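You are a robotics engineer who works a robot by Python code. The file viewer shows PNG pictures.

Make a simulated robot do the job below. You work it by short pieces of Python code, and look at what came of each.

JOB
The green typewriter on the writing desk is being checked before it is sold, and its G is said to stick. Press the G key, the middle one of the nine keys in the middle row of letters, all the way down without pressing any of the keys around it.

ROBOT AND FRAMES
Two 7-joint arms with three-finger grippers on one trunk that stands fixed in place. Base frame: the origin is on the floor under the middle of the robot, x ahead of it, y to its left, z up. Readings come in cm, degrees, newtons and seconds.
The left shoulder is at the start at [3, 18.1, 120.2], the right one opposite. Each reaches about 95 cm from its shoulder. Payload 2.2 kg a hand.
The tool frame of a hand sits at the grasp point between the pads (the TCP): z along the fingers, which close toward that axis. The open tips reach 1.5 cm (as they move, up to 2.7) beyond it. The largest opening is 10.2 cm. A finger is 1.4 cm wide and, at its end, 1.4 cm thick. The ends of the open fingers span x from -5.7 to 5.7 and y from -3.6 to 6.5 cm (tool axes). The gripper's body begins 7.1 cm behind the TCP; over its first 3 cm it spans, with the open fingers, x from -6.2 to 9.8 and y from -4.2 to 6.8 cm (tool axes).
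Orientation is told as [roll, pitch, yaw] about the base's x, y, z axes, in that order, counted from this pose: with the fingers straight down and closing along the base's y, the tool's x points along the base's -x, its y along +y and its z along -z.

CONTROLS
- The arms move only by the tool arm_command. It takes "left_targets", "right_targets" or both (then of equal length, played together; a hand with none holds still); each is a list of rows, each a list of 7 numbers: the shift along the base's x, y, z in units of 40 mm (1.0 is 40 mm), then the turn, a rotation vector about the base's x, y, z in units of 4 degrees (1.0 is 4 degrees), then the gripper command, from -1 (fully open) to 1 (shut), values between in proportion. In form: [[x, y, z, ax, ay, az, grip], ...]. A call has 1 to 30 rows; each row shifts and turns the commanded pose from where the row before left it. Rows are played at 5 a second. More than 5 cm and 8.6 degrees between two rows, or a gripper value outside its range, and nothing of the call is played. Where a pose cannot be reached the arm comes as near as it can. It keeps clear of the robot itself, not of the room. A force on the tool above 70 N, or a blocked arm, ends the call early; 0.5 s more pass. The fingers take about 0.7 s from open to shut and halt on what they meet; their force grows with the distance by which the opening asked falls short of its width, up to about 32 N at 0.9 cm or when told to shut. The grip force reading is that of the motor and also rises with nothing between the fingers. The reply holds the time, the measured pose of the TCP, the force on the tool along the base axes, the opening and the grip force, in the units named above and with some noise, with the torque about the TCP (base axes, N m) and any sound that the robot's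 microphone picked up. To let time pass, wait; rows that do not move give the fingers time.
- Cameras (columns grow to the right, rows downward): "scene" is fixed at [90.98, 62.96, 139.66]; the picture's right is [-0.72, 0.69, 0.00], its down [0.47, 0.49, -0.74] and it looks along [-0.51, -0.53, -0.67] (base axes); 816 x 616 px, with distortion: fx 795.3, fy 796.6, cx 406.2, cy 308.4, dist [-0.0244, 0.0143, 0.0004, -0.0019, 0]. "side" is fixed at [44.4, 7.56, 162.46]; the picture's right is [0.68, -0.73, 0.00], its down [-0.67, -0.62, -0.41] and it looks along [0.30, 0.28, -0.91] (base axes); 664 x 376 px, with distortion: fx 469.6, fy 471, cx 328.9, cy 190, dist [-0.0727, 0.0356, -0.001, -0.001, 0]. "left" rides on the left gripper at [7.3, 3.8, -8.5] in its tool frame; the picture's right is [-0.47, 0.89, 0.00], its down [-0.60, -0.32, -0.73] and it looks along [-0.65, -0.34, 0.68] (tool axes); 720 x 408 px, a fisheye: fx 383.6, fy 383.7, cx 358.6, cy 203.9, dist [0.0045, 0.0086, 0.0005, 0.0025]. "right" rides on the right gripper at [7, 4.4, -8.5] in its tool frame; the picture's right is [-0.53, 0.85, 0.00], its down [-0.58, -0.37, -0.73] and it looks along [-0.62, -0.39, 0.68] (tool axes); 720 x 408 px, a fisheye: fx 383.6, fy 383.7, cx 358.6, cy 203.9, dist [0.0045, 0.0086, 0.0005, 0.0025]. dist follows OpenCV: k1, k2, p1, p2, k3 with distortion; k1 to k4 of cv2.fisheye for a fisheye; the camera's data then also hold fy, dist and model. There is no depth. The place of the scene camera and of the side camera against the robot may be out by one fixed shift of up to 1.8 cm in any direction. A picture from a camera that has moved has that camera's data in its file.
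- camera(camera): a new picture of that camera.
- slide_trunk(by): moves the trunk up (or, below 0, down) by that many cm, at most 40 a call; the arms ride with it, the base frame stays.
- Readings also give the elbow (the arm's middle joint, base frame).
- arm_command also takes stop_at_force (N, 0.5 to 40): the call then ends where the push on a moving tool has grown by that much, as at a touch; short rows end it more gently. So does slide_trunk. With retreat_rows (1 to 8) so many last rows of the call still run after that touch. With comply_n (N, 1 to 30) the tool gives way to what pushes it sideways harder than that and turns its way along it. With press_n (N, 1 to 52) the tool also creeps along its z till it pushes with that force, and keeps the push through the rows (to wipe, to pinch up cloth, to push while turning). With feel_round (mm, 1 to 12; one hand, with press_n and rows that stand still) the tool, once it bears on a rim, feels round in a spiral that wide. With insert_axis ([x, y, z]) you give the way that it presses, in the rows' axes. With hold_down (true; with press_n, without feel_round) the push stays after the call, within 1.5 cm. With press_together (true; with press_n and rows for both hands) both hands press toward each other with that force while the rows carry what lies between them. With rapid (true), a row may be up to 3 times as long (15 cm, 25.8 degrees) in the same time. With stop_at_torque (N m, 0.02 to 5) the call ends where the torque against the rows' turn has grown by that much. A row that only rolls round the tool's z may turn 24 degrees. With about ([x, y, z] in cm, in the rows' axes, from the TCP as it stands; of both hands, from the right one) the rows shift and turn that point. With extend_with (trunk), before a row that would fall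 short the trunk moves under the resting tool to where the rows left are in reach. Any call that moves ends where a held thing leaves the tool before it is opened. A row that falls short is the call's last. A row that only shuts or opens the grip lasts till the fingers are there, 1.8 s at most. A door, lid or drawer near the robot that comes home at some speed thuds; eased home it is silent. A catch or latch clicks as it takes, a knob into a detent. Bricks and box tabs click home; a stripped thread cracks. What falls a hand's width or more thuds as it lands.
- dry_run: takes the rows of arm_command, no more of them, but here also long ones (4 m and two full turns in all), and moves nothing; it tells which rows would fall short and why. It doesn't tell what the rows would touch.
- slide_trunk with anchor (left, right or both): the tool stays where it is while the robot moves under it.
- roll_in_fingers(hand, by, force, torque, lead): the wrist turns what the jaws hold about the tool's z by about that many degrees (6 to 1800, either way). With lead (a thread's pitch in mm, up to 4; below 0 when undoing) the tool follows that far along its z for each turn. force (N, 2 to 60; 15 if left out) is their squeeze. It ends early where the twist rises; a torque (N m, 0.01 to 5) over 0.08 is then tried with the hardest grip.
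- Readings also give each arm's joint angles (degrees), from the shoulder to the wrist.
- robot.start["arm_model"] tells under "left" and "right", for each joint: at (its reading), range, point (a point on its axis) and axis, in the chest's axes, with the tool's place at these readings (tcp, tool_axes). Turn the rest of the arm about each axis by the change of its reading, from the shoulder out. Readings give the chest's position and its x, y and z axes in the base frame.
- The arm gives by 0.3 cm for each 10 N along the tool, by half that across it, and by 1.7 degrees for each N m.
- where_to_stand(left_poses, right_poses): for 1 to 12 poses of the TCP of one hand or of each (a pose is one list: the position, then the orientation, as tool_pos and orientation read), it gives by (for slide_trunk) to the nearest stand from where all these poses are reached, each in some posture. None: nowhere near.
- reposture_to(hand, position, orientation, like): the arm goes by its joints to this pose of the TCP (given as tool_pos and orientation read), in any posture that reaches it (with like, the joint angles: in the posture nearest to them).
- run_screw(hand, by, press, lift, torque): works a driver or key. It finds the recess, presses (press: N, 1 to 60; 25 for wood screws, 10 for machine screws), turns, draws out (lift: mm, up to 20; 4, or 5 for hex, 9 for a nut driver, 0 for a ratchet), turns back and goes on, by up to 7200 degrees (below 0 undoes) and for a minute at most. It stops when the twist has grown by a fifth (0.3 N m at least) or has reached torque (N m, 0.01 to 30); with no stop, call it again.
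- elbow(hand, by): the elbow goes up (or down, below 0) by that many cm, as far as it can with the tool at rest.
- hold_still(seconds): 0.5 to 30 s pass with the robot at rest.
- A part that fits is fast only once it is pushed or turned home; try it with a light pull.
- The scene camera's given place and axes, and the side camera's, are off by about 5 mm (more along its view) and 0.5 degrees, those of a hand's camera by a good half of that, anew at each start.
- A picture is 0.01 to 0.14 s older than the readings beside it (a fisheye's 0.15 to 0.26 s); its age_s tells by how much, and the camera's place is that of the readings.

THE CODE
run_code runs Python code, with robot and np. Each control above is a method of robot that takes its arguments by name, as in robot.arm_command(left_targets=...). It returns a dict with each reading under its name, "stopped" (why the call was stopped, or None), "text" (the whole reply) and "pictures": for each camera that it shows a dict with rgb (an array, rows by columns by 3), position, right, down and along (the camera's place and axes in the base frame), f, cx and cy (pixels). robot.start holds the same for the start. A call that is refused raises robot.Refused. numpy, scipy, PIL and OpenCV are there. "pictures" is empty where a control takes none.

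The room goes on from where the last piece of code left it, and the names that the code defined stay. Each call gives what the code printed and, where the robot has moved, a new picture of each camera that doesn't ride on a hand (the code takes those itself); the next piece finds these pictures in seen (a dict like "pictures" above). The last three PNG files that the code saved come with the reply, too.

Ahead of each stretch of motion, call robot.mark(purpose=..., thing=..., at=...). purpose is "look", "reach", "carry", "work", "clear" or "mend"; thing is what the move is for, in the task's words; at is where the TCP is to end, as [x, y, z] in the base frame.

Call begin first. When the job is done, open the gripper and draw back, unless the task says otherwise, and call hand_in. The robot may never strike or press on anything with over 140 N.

Request:
begin()

```text
The code runs in /workdir/runs/start0.
time_s: 0.0
left_tool_pos: [46.24, 39.13, 100.95]
left_orientation: [0.0, 0.0, 0.0]
left_wrist_force: [-0.5, 0.7, -0.4]
left_wrist_torque: [0.02, -0.02, 0.0]
left_grip_width: 9.99
left_gripper_force: 0.2
left_joint angles: [23.0, 19.1, 11.4, 103.1, -28.2, 41.8, -2.6]
left_elbow: [20.29, 36.22, 147.47]
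right_tool_pos: [49.47, -2.22, 102.84]
right_orientation: [-0.1, 0.1, 0.0]
right_wrist_force: [1.2, 0.7, 0.1]
right_wrist_torque: [0.03, 0.01, 0.02]
right_grip_width: 9.93
right_gripper_force: 0.1
right_joint angles: [-20.2, 34.0, 10.5, 100.8, -27.1, 45.1, 41.1]
right_elbow: [27.68, -18.53, 147.9]
trunk travel left (down, up): [-28.6, 25.4]
chest position: [0.4, 0.14, 120.1]
chest axes: [[1.0, -0.0002, -0.0031], [0.0002, 1.0, -0.0012], [0.0031, 0.0012, 1.0]]
at 0 s; pictures: scene, side
```

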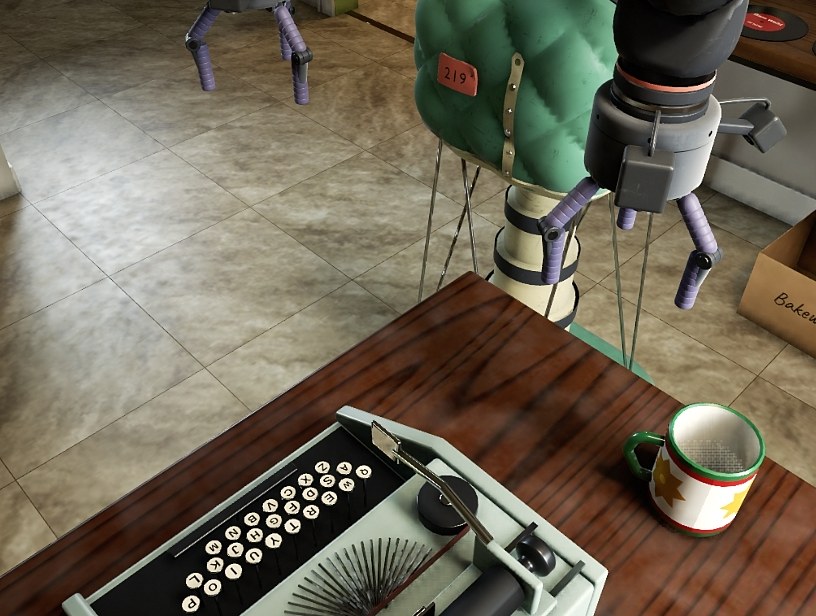

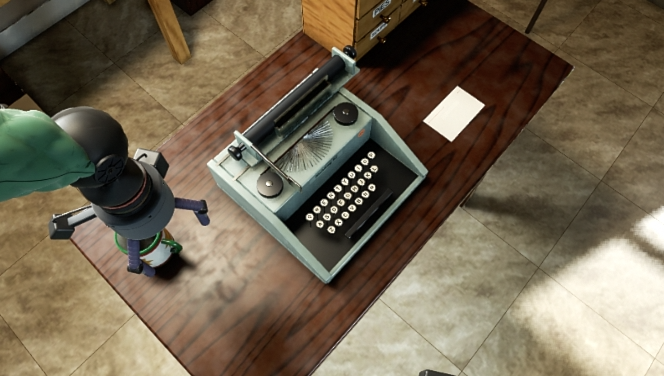

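```python
from PIL import Image
import cv2
print(robot.start.keys())
P=robot.start['pictures']
for k,v in P.items():
    print(k,{a:b for a,b in v.items() if a!='rgb'})
def crop(p,box,s,name):
    im=Image.fromarray(p['rgb']).crop(box)
    im=im.resize((im.width*s,im.height*s),Image.BICUBIC); im.save(name)
crop(P['scene'],(160,430,400,616),5,'a.png')
crop(P['side'],(290,135,400,250),9,'b.png')
L=robot.camera(camera='left');R=robot.camera(camera='right')
Image.fromarray(np.vstack([L['pictures']['left']['rgb'],R['pictures']['right']['rgb']])).save('c.png')
print(L['text']);print({a:b for a,b in L['pictures']['left'].items() if a!='rgb'})
print(robot.start['arm_model'])
```

```text
dict_keys(['stopped', 'text', 'time_s', 'left_tool_pos', 'left_orientation', 'left_wrist_force', 'left_wrist_torque', 'left_grip_width', 'left_gripper_force', 'left_joint angles', 'left_elbow', 'right_tool_pos', 'right_orientation', 'right_wrist_force', 'right_wrist_torque', 'right_grip_width', 'right_gripper_force', 'right_joint angles', 'right_elbow', 'trunk travel left (down, up)', 'chest position', 'chest axes', 'pictures', 'arm_model'])
scene {'position': array([ 90.98,  62.96, 139.66]), 'right': array([-0.7211,  0.6928,  0.    ]), 'down': array([ 0.4662,  0.4853, -0.7397]), 'along': array([-0.5125, -0.5334, -0.6729]), 'f': 795.3, 'cx': 406.2, 'cy': 308.4, 'fy': 796.6, 'dist': array([-0.0244,  0.0143,  0.0004, -0.0019,  0.    ]), 'model': 'radial', 'age_s': 0.038}
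right {'position': array([ 42.49,   2.35, 111.35]), 'right': array([ 0.5337,  0.8456, -0.0035]), 'down': array([ 0.5782, -0.3618,  0.7312]), 'along': array([ 0.6171, -0.3923, -0.6821]), 'f': 383.6, 'cx': 358.6, 'cy': 203.9, 'fy': 383.7, 'dist': array([0.0045, 0.0086, 0.0005, 0.0025]), 'model': 'fisheye', 'age_s': 0.215}
left {'position': array([ 39.  ,  42.96, 109.36]), 'right': array([ 4.663e-01,  8.846e-01, -3.000e-04]), 'down': array([ 0.6037, -0.318 ,  0.731 ]), 'along': array([ 0.6466, -0.341 , -0.6824]), 'f': 383.6, 'cx': 358.6, 'cy': 203.9, 'fy': 383.7, 'dist': array([0.0045, 0.0086, 0.0005, 0.0025]), 'model': 'fisheye', 'age_s': 0.193}
side {'position': array([ 44.4 ,   7.56, 162.46]), 'right': array([ 0.6786, -0.7345,  0.    ]), 'down': array([-0.6688, -0.6178, -0.4136]), 'along': array([ 0.3038,  0.2807, -0.9105]), 'f': 469.6, 'cx': 328.9, 'cy': 190.0, 'fy': 471.0, 'dist': array([-0.0727,  0.0356, -0.001 , -0.001 ,  0.    ]), 'model': 'radial', 'age_s': 0.046}
taken
{'position': array([ 39.  ,  42.96, 109.36]), 'right': array([ 4.663e-01,  8.846e-01, -3.000e-04]), 'down': array([ 0.6037, -0.318 ,  0.731 ]), 'along': array([ 0.6466, -0.341 , -0.6824]), 'f': 383.6, 'cx': 358.6, 'cy': 203.9, 'fy': 383.7, 'dist': array([0.0045, 0.0086, 0.0005, 0.0025]), 'model': 'fisheye', 'age_s': 0.193}
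{'left': {'at': [23.03, 19.06, 11.37, 103.13, -28.22, 41.75, -2.57], 'range': [[-129.0, 129.0], [-84.0, 118.0], [-26.0, 95.0], [2.0, 147.0], [-164.0, 164.0], [-115.0, 115.0], [-172.0, 172.0]], 'point': [[2.68, 12.25, -15.58], [2.63, 17.98, 0.16], [8.21, 26.27, 15.99], [19.92, 35.82, 27.68], [29.72, 38.07, 21.72], [45.45, 38.79, 4.27], [45.48, 38.8, -2.73]], 'axis': [[-0.0029, 0.3417, 0.9398], [-0.3903, 0.8649, -0.3157], [-0.3903, 0.8649, -0.3157], [-0.3903, 0.8649, -0.3157], [-0.6692, -0.0309, 0.7425], [-0.0448, 0.999, 0.0012], [-0.0052, -0.0015, 1.0]], 'slides': [False, False, False, False, False, False, False], 'tcp': [45.57, 38.83, -18.58], 'tool_axes': [[-1.0, 0.0, -0.0052], [0.0, 1.0, 0.0015], [0.0052, 0.0015, -1.0]]}, 'right': {'at': [-20.16, 33.97, 10.46, 100.83, -27.07, 45.11, 41.13], 'range': [[-129.0, 129.0], [-84.0, 118.0], [-26.0, 95.0], [2.0, 147.0], [-164.0, 164.0], [-115.0, 115.0], [-172.0, 172.0]], 'point': [[2.68, -12.51, -15.61], [2.63, -18.27, 0.12], [12.4, -20.23, 15.97], [27.21, -18.8, 27.94], [36.08, -13.37, 22.59], [48.7, -2.39, 6.09], [48.74, -2.38, -0.91]], 'axis': [[0.0029, 0.3441, -0.939], [-0.3456, 0.8814, 0.3219], [-0.3456, 0.8814, 0.3219], [-0.3456, 0.8814, 0.3219], [0.5372, 0.4671, -0.7023], [-0.6579, 0.7531, -0.0022], [0.0051, 0.0015, -1.0]], 'slides': [False, False, False, False, False, False, False], 'tcp': [48.82, -2.35, -16.76], 'tool_axes': [[-1.0, -0.0001, -0.0051], [-0.0001, 1.0, 0.0015], [0.0051, 0.0015, -1.0]]}}
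at 0 s; pictures: a.png, b.png, c.png
```

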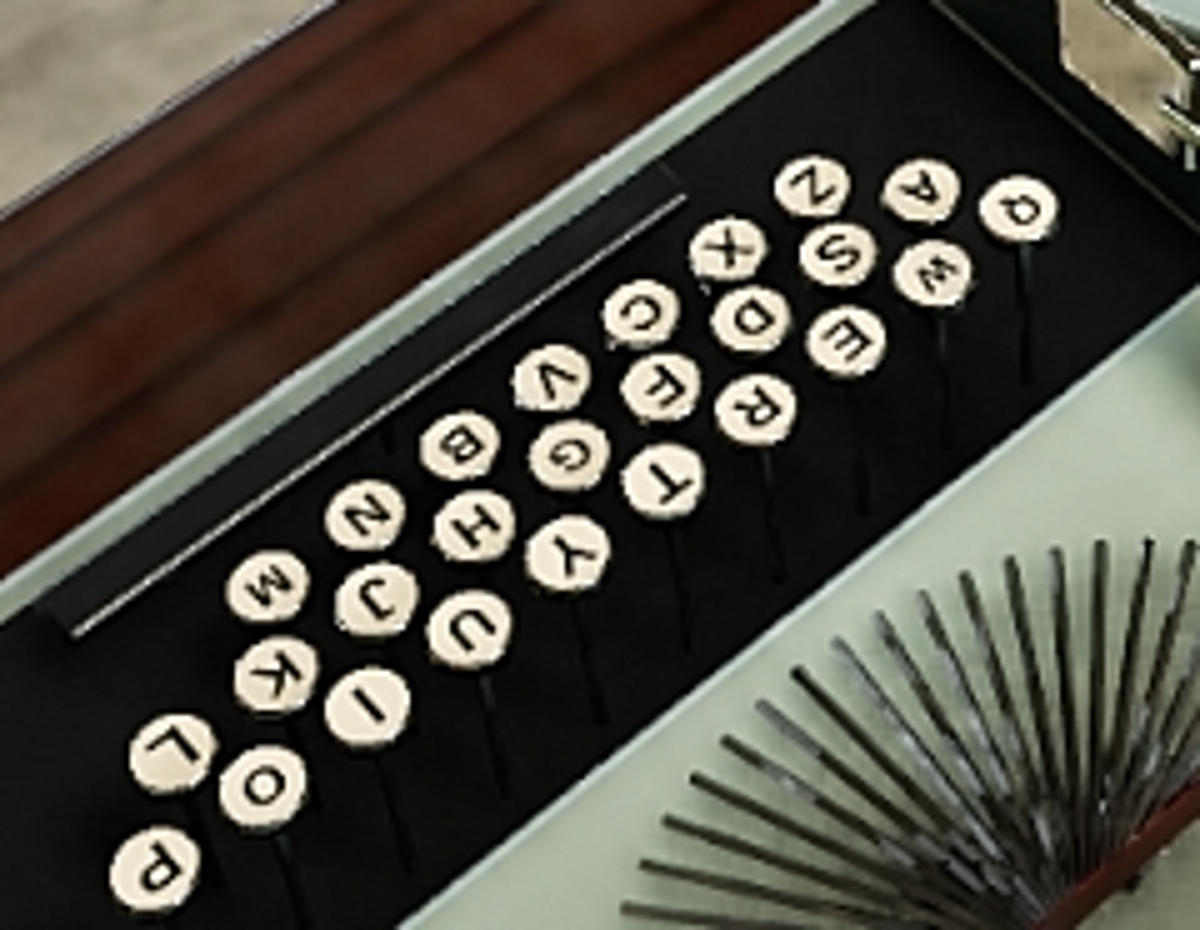

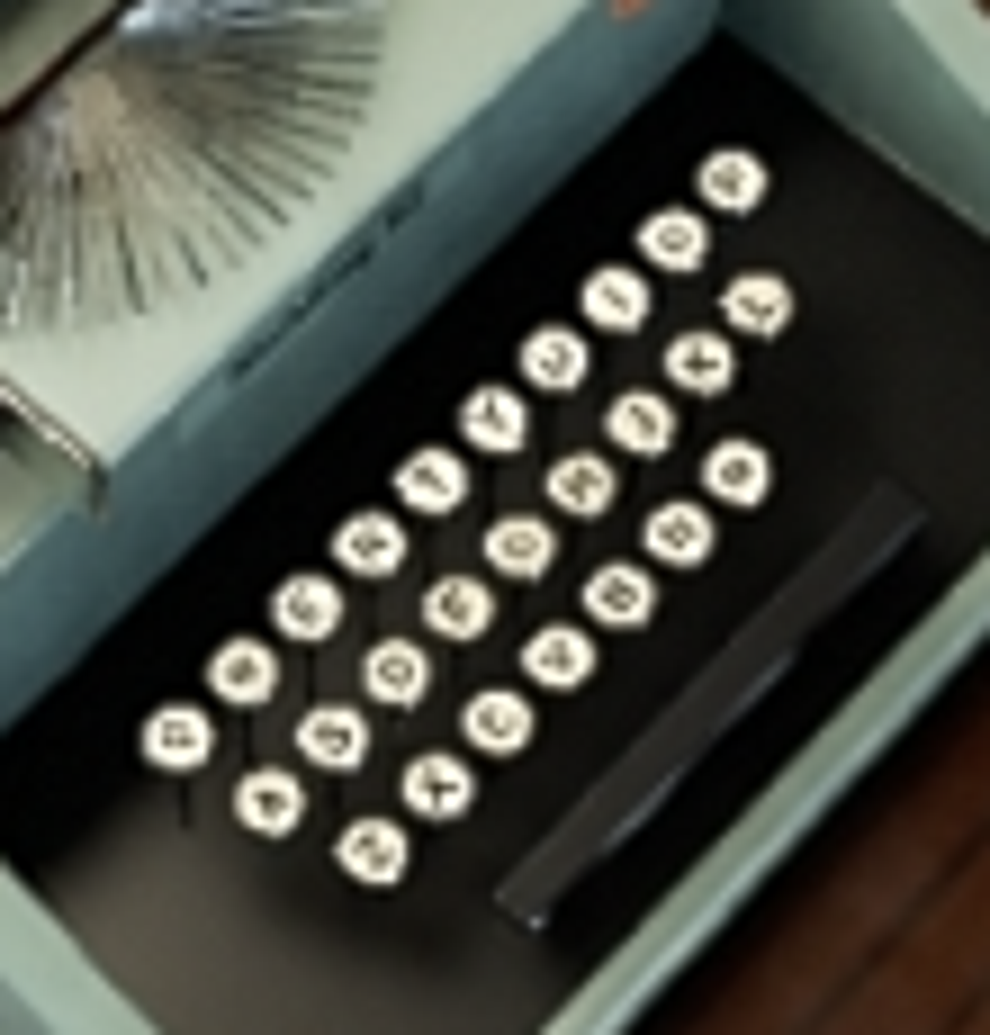

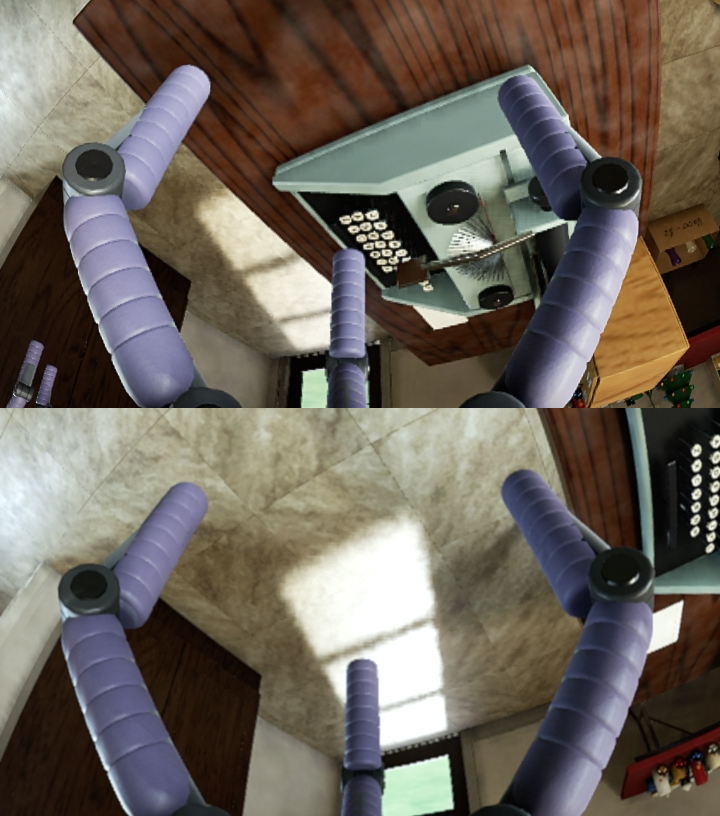

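```python
from scipy.optimize import least_squares
from scipy.spatial.transform import Rotation as Rot
def Kmat(p): return np.array([[p['f'],0,p['cx']],[0,p['fy'],p['cy']],[0,0,1.]])
def Rc(p):
    M=np.array([p['right'],p['down'],p['along']]); u,s,vt=np.linalg.svd(M); return u@vt
def ray(p,uv):
    uv=np.array(uv,float).reshape(-1,1,2)
    if p['model']=='fisheye': n=cv2.fisheye.undistortPoints(uv,Kmat(p),np.array(p['dist']))
    else: n=cv2.undistortPoints(uv,Kmat(p),np.array(p['dist']))
    n=n.reshape(-1,2); d=np.c_[n,np.ones(len(n))]@Rc(p)
    return d/np.linalg.norm(d,axis=1)[:,None]
def proj(p,X):
    X=np.array(X,float).reshape(-1,3); c=(X-p['position'])@Rc(p).T
    if p['model']=='fisheye': uv,_=cv2.fisheye.projectPoints(c.reshape(-1,1,3),np.zeros(3),np.zeros(3),Kmat(p),np.array(p['dist']))
    else: uv,_=cv2.projectPoints(c,np.zeros(3),np.zeros(3),Kmat(p),np.array(p['dist']))
    return uv.reshape(-1,2)
def tri(obs):
    A=np.zeros((3,3));b=np.zeros(3)
    for p,uv in obs:
        d=ray(p,uv)[0];M=np.eye(3)-np.outer(d,d);A+=M;b+=M@p['position']
    X=np.linalg.solve(A,b)
    return X,[np.linalg.norm(np.cross(X-p['position'],ray(p,uv)[0])) for p,uv in obs]
sc=dict(Q=(1019,208),W=(932,273),E=(846,341),R=(755,409),T=(663,481),Y=(567,553),U=(469,629),I=(367,706),O=(263,786),P=(155,868),
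A=(921,190),S=(837,254),D=(750,319),F=(660,387),G=(569,455),H=(474,526),J=(376,598),K=(276,674),L=(172,753),
Z=(812,186),X=(728,249),C=(640,313),V=(551,378),B=(459,445),N=(365,514),M=(267,585))
sd=dict(Q=(178,737),W=(242,671),E=(306,607),R=(368,543),T=(431,481),Y=(493,419),U=(554,358),I=(614,298),O=(673,239),P=(731,180),
A=(268,802),S=(332,737),D=(395,672),F=(457,608),G=(519,546),H=(580,484),J=(640,423),K=(699,363),L=(758,303),
Z=(372,851),X=(437,786),C=(497,721),V=(558,657),B=(619,595),N=(678,534),M=(737,472))
sc={k:((v[0]+.5)/5-.5+160,(v[1]+.5)/5-.5+430) for k,v in sc.items()}
sd={k:((v[0]+.5)/9-.5+290,(v[1]+.5)/9-.5+135) for k,v in sd.items()}
KX={}
for k in sc:
    KX[k],e=tri([(P['scene'],sc[k]),(P['side'],sd[k])]); print(k,KX[k].round(2),np.round(e,2))
def overlay(p,pts,box,s,name,labels=None):
    im=np.array(Image.fromarray(p['rgb']).crop(box).resize(((box[2]-box[0])*s,(box[3]-box[1])*s),Image.BICUBIC))
    for i,uv in enumerate(proj(p,pts)):
        q=(int((uv[0]-box[0]+.5)*s),int((uv[1]-box[1]+.5)*s))
        cv2.circle(im,q,3,(255,0,0),-1)
        if labels: cv2.putText(im,labels[i],(q[0]+4,q[1]-4),0,.6,(0,255,0),2)
    Image.fromarray(im).save(name)
pl=L['pictures']['left'];pr=R['pictures']['right']
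overlay(pl,list(KX.values()),(320,195,450,305),9,'a.png',list(KX))
overlay(pr,list(KX.values()),(640,0,720,160),7,'b.png',list(KX))
```

```text
Q [64.83 30.85 83.2 ] [0.3 0.3]
W [66.77 30.87 83.21] [0.33 0.33]
E [68.68 30.89 83.18] [0.33 0.33]
R [70.6 30.9 83.2] [0.36 0.36]
T [72.52 30.91 83.17] [0.35 0.35]
Y [74.45 30.91 83.19] [0.36 0.36]
U [76.37 30.92 83.17] [0.36 0.36]
I [78.3  30.93 83.18] [0.37 0.37]
O [80.21 30.94 83.17] [0.37 0.37]
P [82.13 30.95 83.19] [0.38 0.38]
A [65.33 28.82 82.2 ] [0.33 0.33]
S [67.26 28.84 82.17] [0.34 0.34]
D [69.18 28.85 82.18] [0.35 0.35]
F [71.12 28.87 82.17] [0.36 0.36]
G [73.03 28.87 82.17] [0.36 0.36]
H [74.95 28.87 82.17] [0.36 0.36]
J [76.87 28.87 82.18] [0.37 0.37]
K [78.8  28.89 82.16] [0.37 0.37]
L [80.74 28.9  82.15] [0.37 0.37]
Z [66.25 26.81 81.21] [0.33 0.33]
X [68.19 26.81 81.18] [0.31 0.31]
C [70.12 26.84 81.19] [0.35 0.35]
V [72.04 26.85 81.21] [0.35 0.35]
B [73.96 26.85 81.2 ] [0.36 0.36]
N [75.86 26.85 81.19] [0.37 0.37]
M [77.8  26.87 81.22] [0.38 0.38]
at 0 s; pictures: a.png, b.png
```

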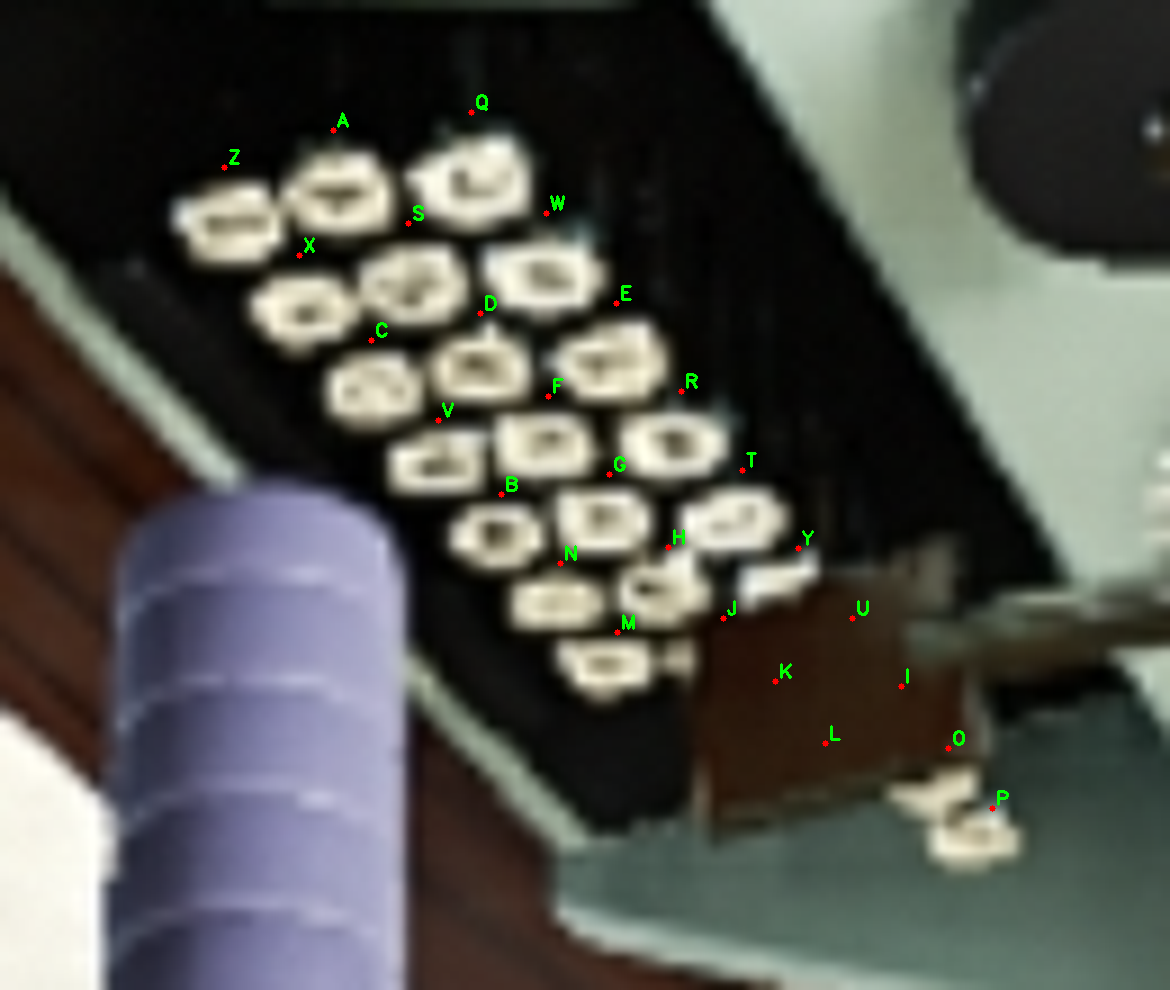

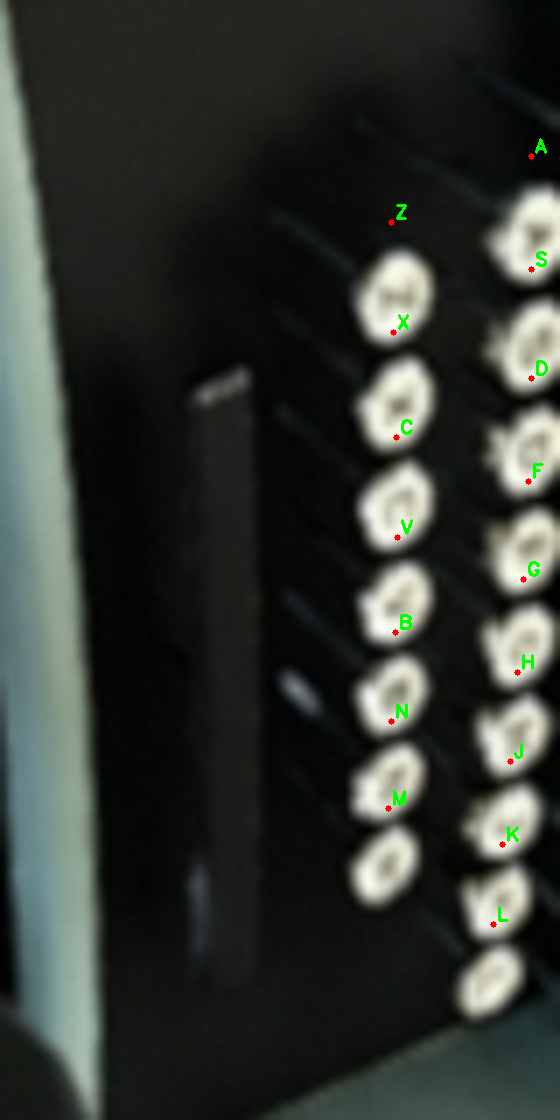

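```python
lf=dict(Q=(474,182),W=(544,275),E=(611,362),R=(673,444),T=(733,520),A=(339,194),S=(412,284),D=(480,367),F=(543,445),G=(603,520),Z=(231,224),X=(303,310),C=(373,389),V=(437,464),B=(497,535),N=(556,602))
lf={k:((v[0]+.5)/9-.5+320,(v[1]+.5)/9-.5+195) for k,v in lf.items()}
rt=dict(Z=(396,297),X=(398,404),C=(398,506),V=(397,603),B=(394,695),N=(390,783),M=(385,866),G=(520,645),H=(515,735),J=(507,821),K=(499,903),L=(491,982))
rt={k:((v[0]+.5)/7-.5+640,(v[1]+.5)/7-.5) for k,v in rt.items()}
for k in rt:
    if k in lf:
        X,e=tri([(pl,lf[k]),(pr,rt[k])]);print(k,X.round(2),np.round(e,2),(X-KX[k]).round(2))
rows=['QWERTYUIOP','ASDFGHJKL','ZXCVBNM']
def keys(q):
    G=q[:3];yaw,pitch,dy,dz,o1,o3=q[3:9]
    Rz=Rot.from_euler('z',yaw,degrees=True).as_matrix();out={}
    for r,(row,o,s) in enumerate(zip(rows,(o1,0,o3),(1,0,-1))):
        for i,k in enumerate(row): out[k]=G+Rz@np.array([(i-4+o)*pitch,s*dy,s*dz])
    return out
def adj(p,d):
    p2=dict(p);Rm=Rot.from_rotvec(np.radians(d[3:6])).as_matrix()
    p2['position']=p['position']+d[:3]
    for a in('right','down','along'):p2[a]=Rm@p[a]
    return p2
def res(x):
    K=keys(x[:9]);r=[];sh=x[33:36]
    for i,(p,o,sp,sa) in enumerate([(P['scene'],sc,.4,.35),(P['side'],sd,.4,.35),(pl,lf,.2,.2),(pr,rt,.2,.2)]):
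        d=x[9+6*i:15+6*i].copy();r+=list(d[:3]/sp)+list(d[3:]/sa)
        if i<2:d[:3]+=sh
        r+=list(((proj(adj(p,d),[K[k] for k in o])-np.array(list(o.values())))/.3).ravel())
    return np.array(r+list(sh/1.0))
x0=np.r_[KX['G'],0,1.9,2,1,-.25,.5,np.zeros(27)]
s=least_squares(res,x0);print(s.x.round(2),s.cost,np.sqrt(np.diag(np.linalg.inv(s.jac.T@s.jac)))[:9].round(2))
x=s.x;K0=keys(x[:9]);X0=x.copy()
dS=x[9:15]+np.r_[x[33:36],0,0,0];dD=x[15:21]+np.r_[x[33:36],0,0,0]
pS=adj(P['scene'],dS);pD=adj(P['side'],dD)
crop(P['scene'],(520,60,816,330),4,'a.png')
crop(P['side'],(30,90,350,300),4,'b.png')
crop(P['scene'],(300,380,620,616),4,'c.png')
```

```text
Z [67.12 26.51 81.53] [0.14 0.14] [ 0.87 -0.31  0.32]
X [69.01 26.5  81.54] [0.14 0.14] [ 0.82 -0.31  0.36]
C [70.93 26.51 81.51] [0.15 0.15] [ 0.81 -0.33  0.32]
V [72.81 26.51 81.51] [0.17 0.17] [ 0.78 -0.34  0.3 ]
B [74.7  26.5  81.52] [0.18 0.18] [ 0.74 -0.35  0.31]
N [76.62 26.51 81.5 ] [0.19 0.19] [ 0.76 -0.35  0.31]
G [73.8  28.48 82.49] [0.17 0.17] [ 0.77 -0.39  0.33]
[ 7.401e+01  2.843e+01  8.240e+01  9.000e-02  1.900e+00  2.010e+00
  1.000e+00 -2.600e-01  4.700e-01 -1.800e-01 -1.400e-01 -8.000e-02
  9.000e-02  0.000e+00 -3.000e-02  2.900e-01  5.000e-02  2.000e-02
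  8.000e-02 -2.500e-01 -2.100e-01 -1.100e-01  1.000e-01  1.300e-01
 -7.000e-02 -2.000e-01  2.000e-02  9.000e-02 -8.000e-02 -1.100e-01
 -7.000e-02  1.000e-01 -3.000e-02  6.900e-01 -5.800e-01 -3.700e-01] 10.807597381213037 [0.26 0.18 0.25 0.15 0.01 0.01 0.01 0.01 0.01]
at 0 s; pictures: a.png, b.png, c.png
```

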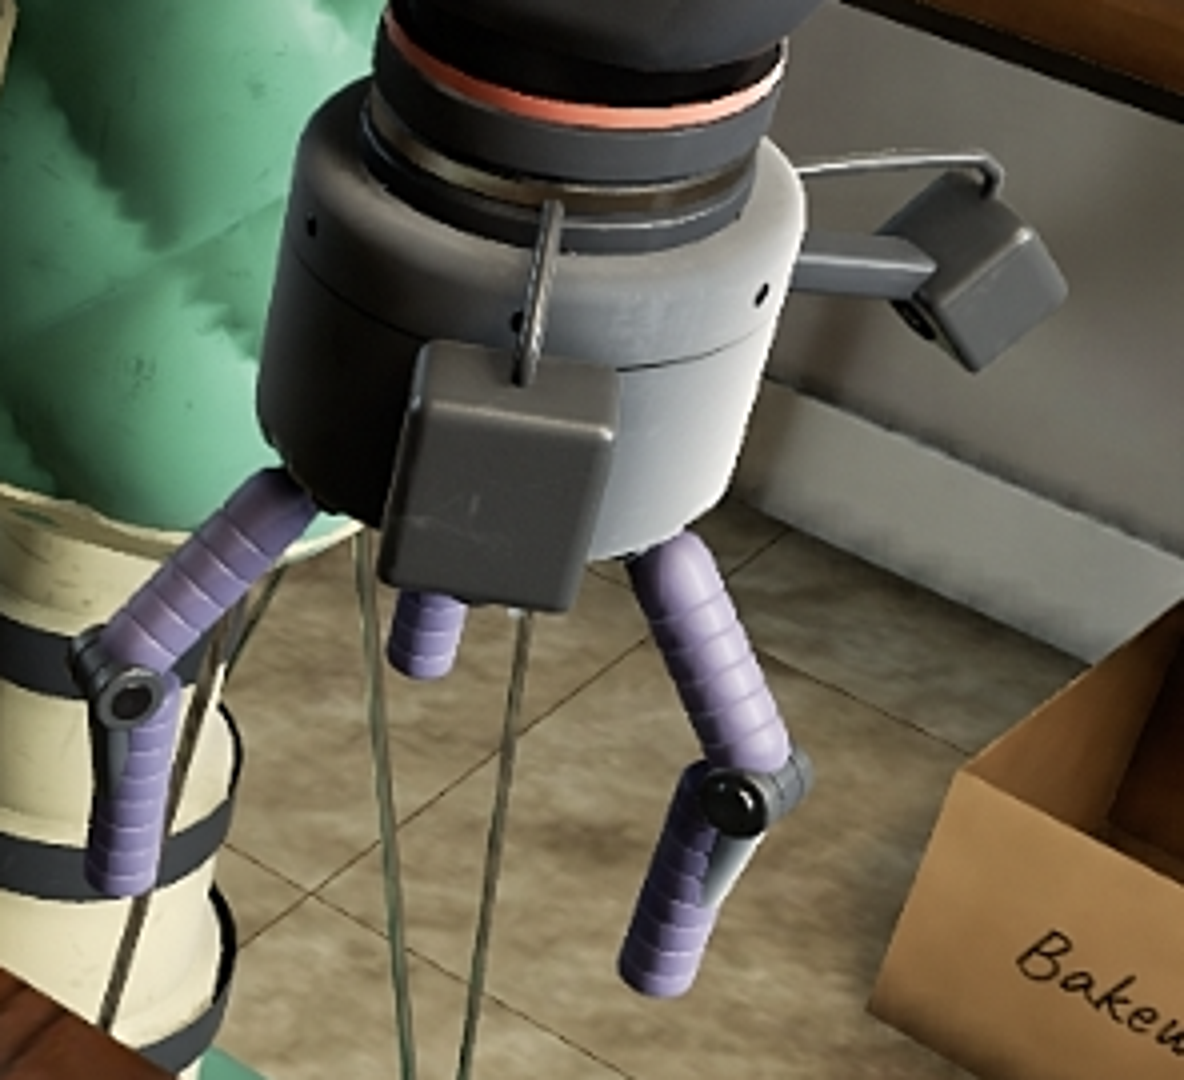

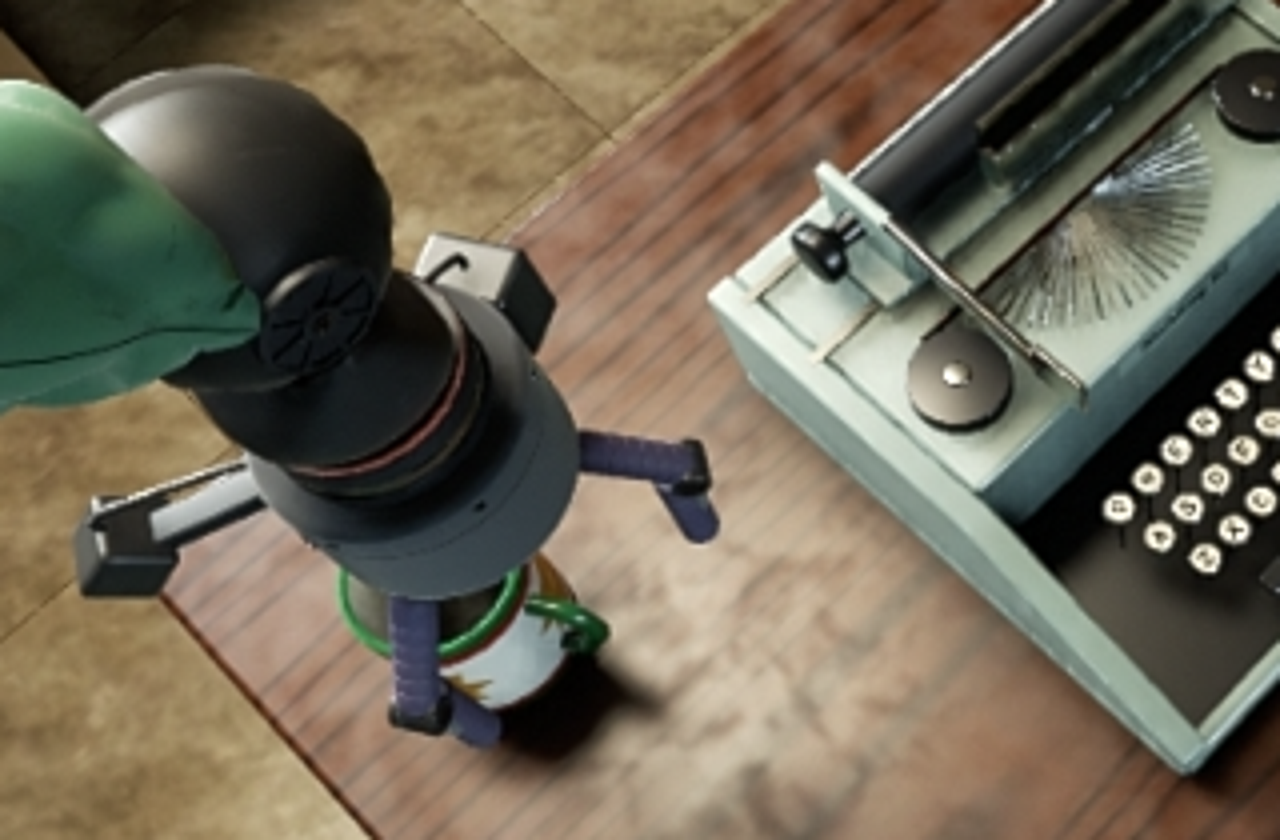

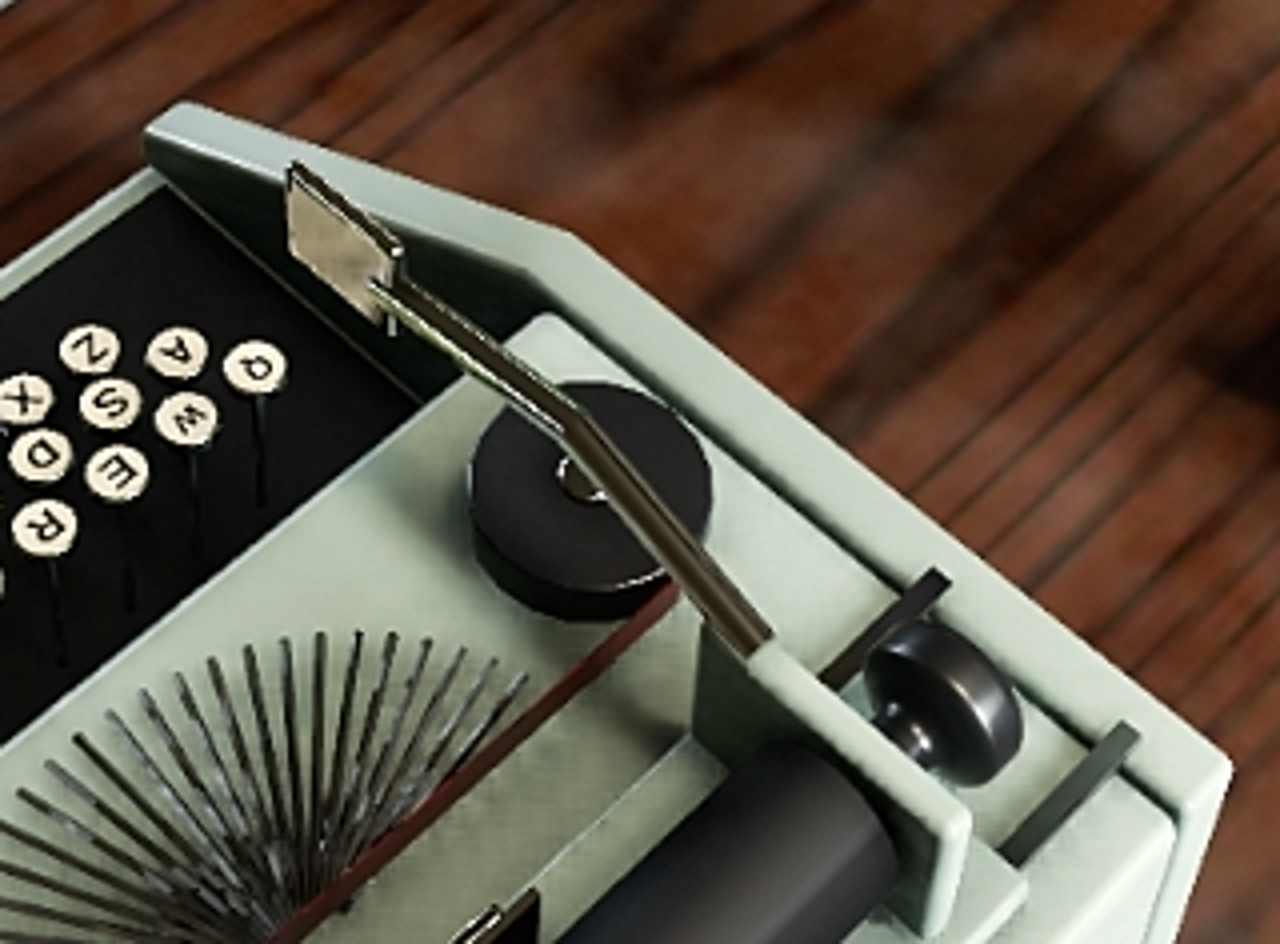

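```python
def un(v,o,s): return ((v[0]+.5)/s-.5+o[0],(v[1]+.5)/s-.5+o[1])
A_=lambda v:un(v,(520,60),4);B_=lambda v:un(v,(30,90),4);C_=lambda v:un(v,(300,380),4)
tcp0=np.array(robot.start['left_tool_pos'])
for n,a,b in [('paddle top front',C_((296,163)),B_((1084,388))),('paddle top back',C_((398,250)),B_((1036,348))),('body corner',C_((548,314)),B_((982,492))),('cheek front out',C_((185,102)),B_((1183,772))),('cheek knee',C_((568,232)),B_((945,532))),('lever base',C_((762,640)),B_((890,220))),
 ('space L back',un((686,197),(160,430),5),un((497,895),(290,135),9)),('space R back',un((74,636),(160,430),5),un((890,480),(290,135),9)),('frame in',C_((168,183)),B_((1198,728)))]:
    X,e=tri([(pS,a),(pD,b)]);print(n,X.round(1),np.round(e,2))
for n,a,b in [('box top a',A_((420,400)),B_((522,252))),('box top b',A_((612,432)),B_((432,236))),('far tip',A_((120,885)),B_((702,528))),('tip3',A_((420,665)),B_((483,730))),('cam',A_((985,270)),B_((125,550)))]:
    X,e=tri([(pS,a),(pD,b)]);print(n,(X-tcp0).round(1),np.round(e,2))
R0=np.diag([-1.,1,-1])
def Rt(o): return Rot.from_euler('xyz',o,degrees=True).as_matrix()@R0
ang=np.radians([90,210,330])
pts=[]
for a in ang:
    for z in (1.5,0.8,-1,-3):
        for t in np.linspace(0,2*np.pi,16,endpoint=False):
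            pts.append([5.75*np.cos(a)+.7*np.cos(t),5.75*np.sin(a)+.7*np.sin(t),z])
pts=np.array(pts)
W=tcp0+pts@R0.T
overlay(pl,W,(60,40,660,400),3,'a.png')
overlay(pS,np.vstack([W,pl['position']]),(520,60,816,330),4,'b.png')
crop(pl,(300,230,400,400),7,'c.png')
```

```text
paddle top front [66.4 32.5 92.3] [0.09 0.09]
paddle top back [66.3 35.3 92.2] [0.1 0.1]
body corner [61.7 34.8 85.5] [0.14 0.14]
cheek front out [59.8 20.8 79. ] [0.04 0.04]
cheek knee [59.6 34.1 85.9] [0.42 0.42]
lever base [66.9 44.9 90.8] [0.09 0.09]
space L back [68.6 24.2 80.2] [0.06 0.06]
space R back [81.3 24.2 80.2] [0.03 0.03]
frame in [61.7 22.  78.4] [0.2 0.2]
box top a [ 5.7  1.6 11.7] [0.08 0.08]
box top b [ 4.2  4.2 11.7] [0.07 0.07]
far tip [ 4.8 -3.  -1.6] [0.06 0.06]
tip3 [-5.3 -3.  -1.5] [0.07 0.07]
cam [-8.6  4.3  9.5] [0.25 0.25]
at 0 s; pictures: a.png, b.png, c.png
```

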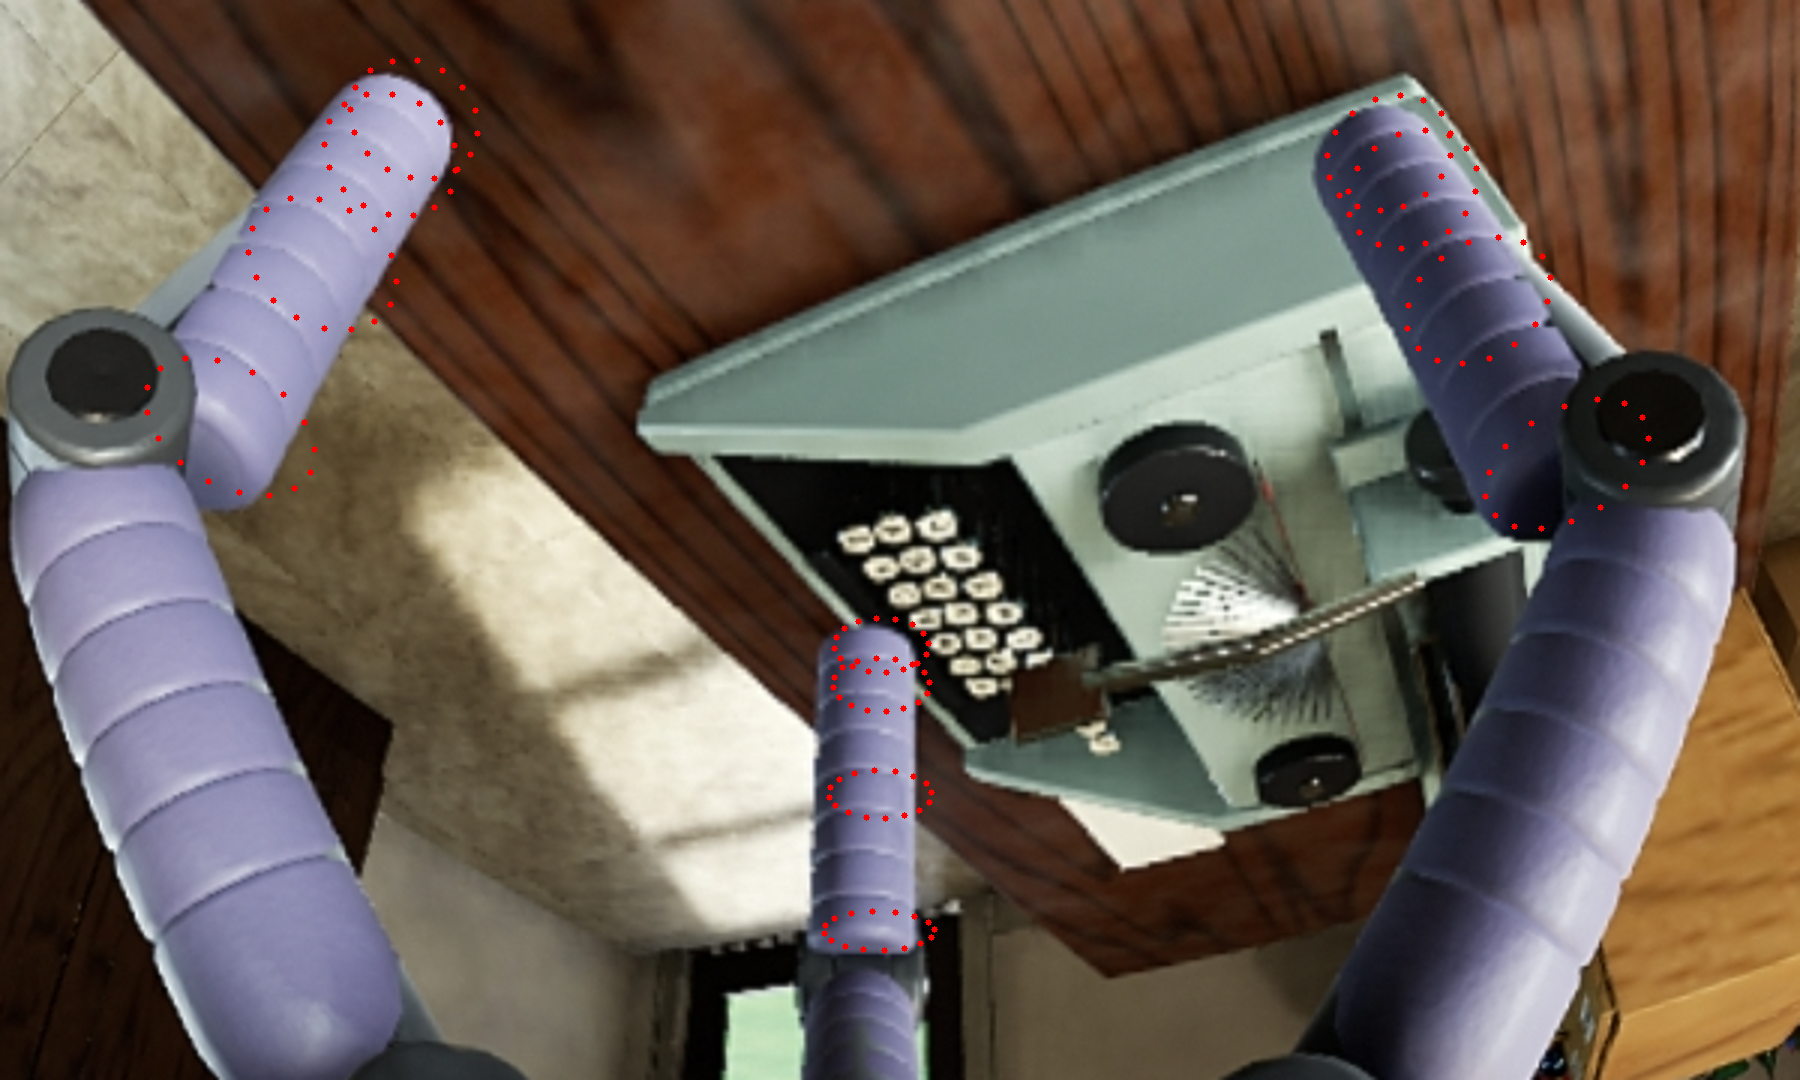

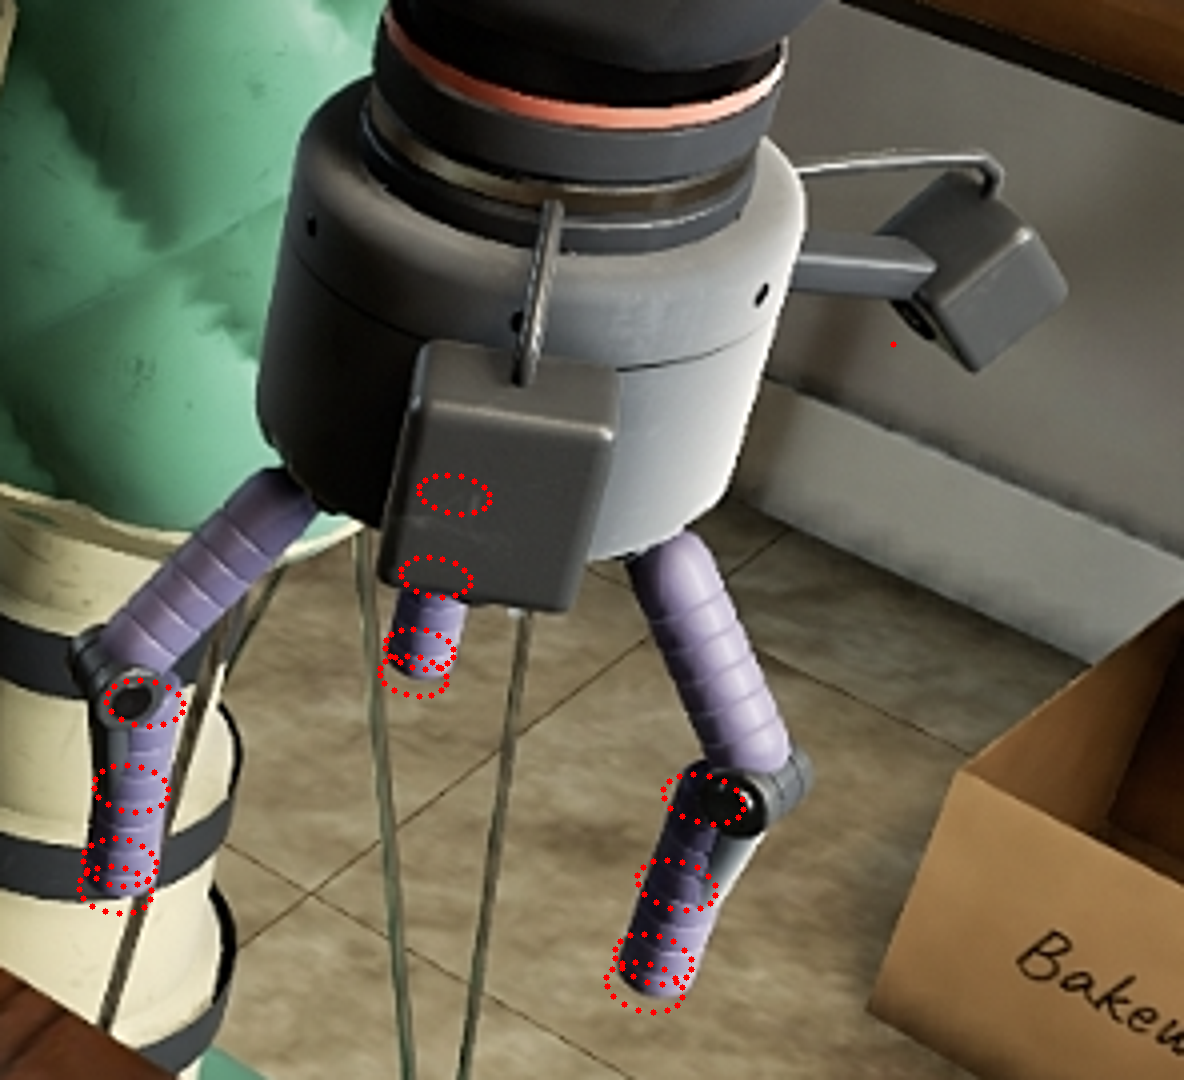

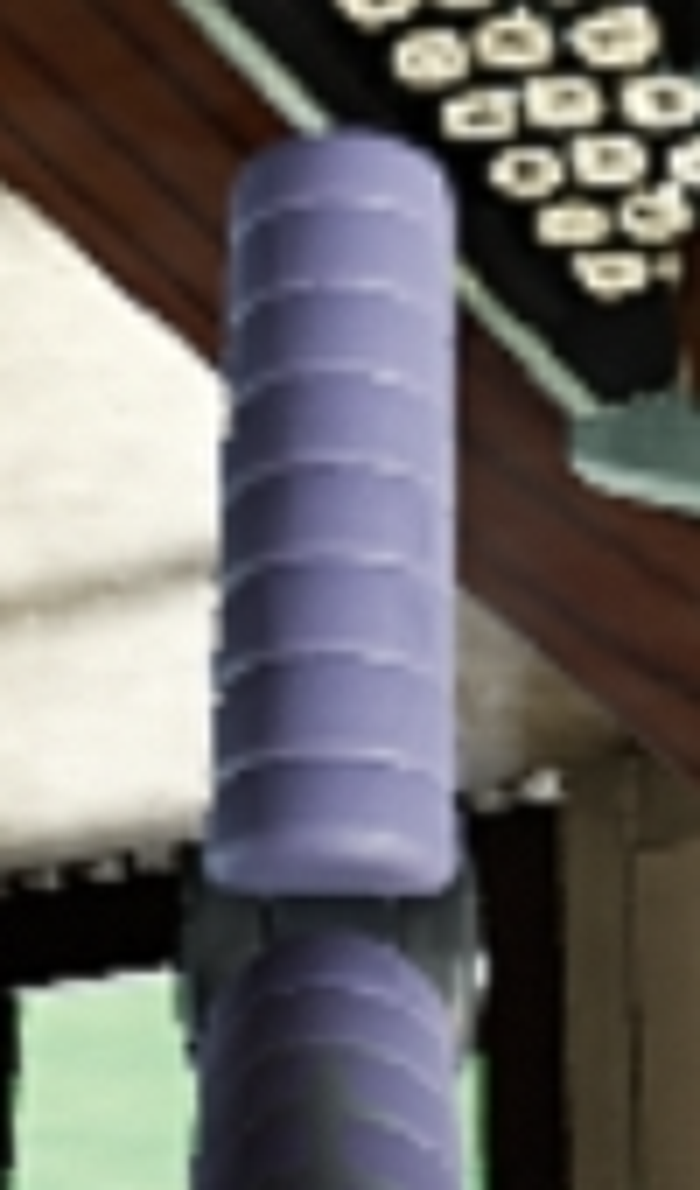

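```python
G=K0['G']
tipA=np.array([0,5.75,1.5]);tipB=np.array([5.75*np.cos(ang[1]),5.75*np.sin(ang[1]),1.5])
for n,tip,o in [('A',tipA,[0,0,0]),('B90',tipB,[0,0,90]),('B100',tipB,[0,0,100])]:
    poses=[list(G+[0,0,h]-Rt(o)@tip)+o for h in (5,0,-2.2)]
    print(n,np.round(poses[1],1));print(robot.where_to_stand(left_poses=poses)['text'])
    d=(np.array(poses[0][:3])-tcp0)/4
    print(robot.dry_run(left_targets=[list(d)+[0,0,o[2]/4,-1],[0,0,-5/4,0,0,0,-1],[0,0,-2.2/4,0,0,0,-1]])['text'])
```

```text
A [74.  22.7 83.9  0.   0.   0. ]
by: None
every row is in reach
B90 [71.1 23.5 83.9  0.   0.  90. ]
by: -10.0
every row is in reach
B100 [ 72.   23.   83.9   0.    0.  100. ]
by: None
every row is in reach
at 0 s; pictures: scene, side
```

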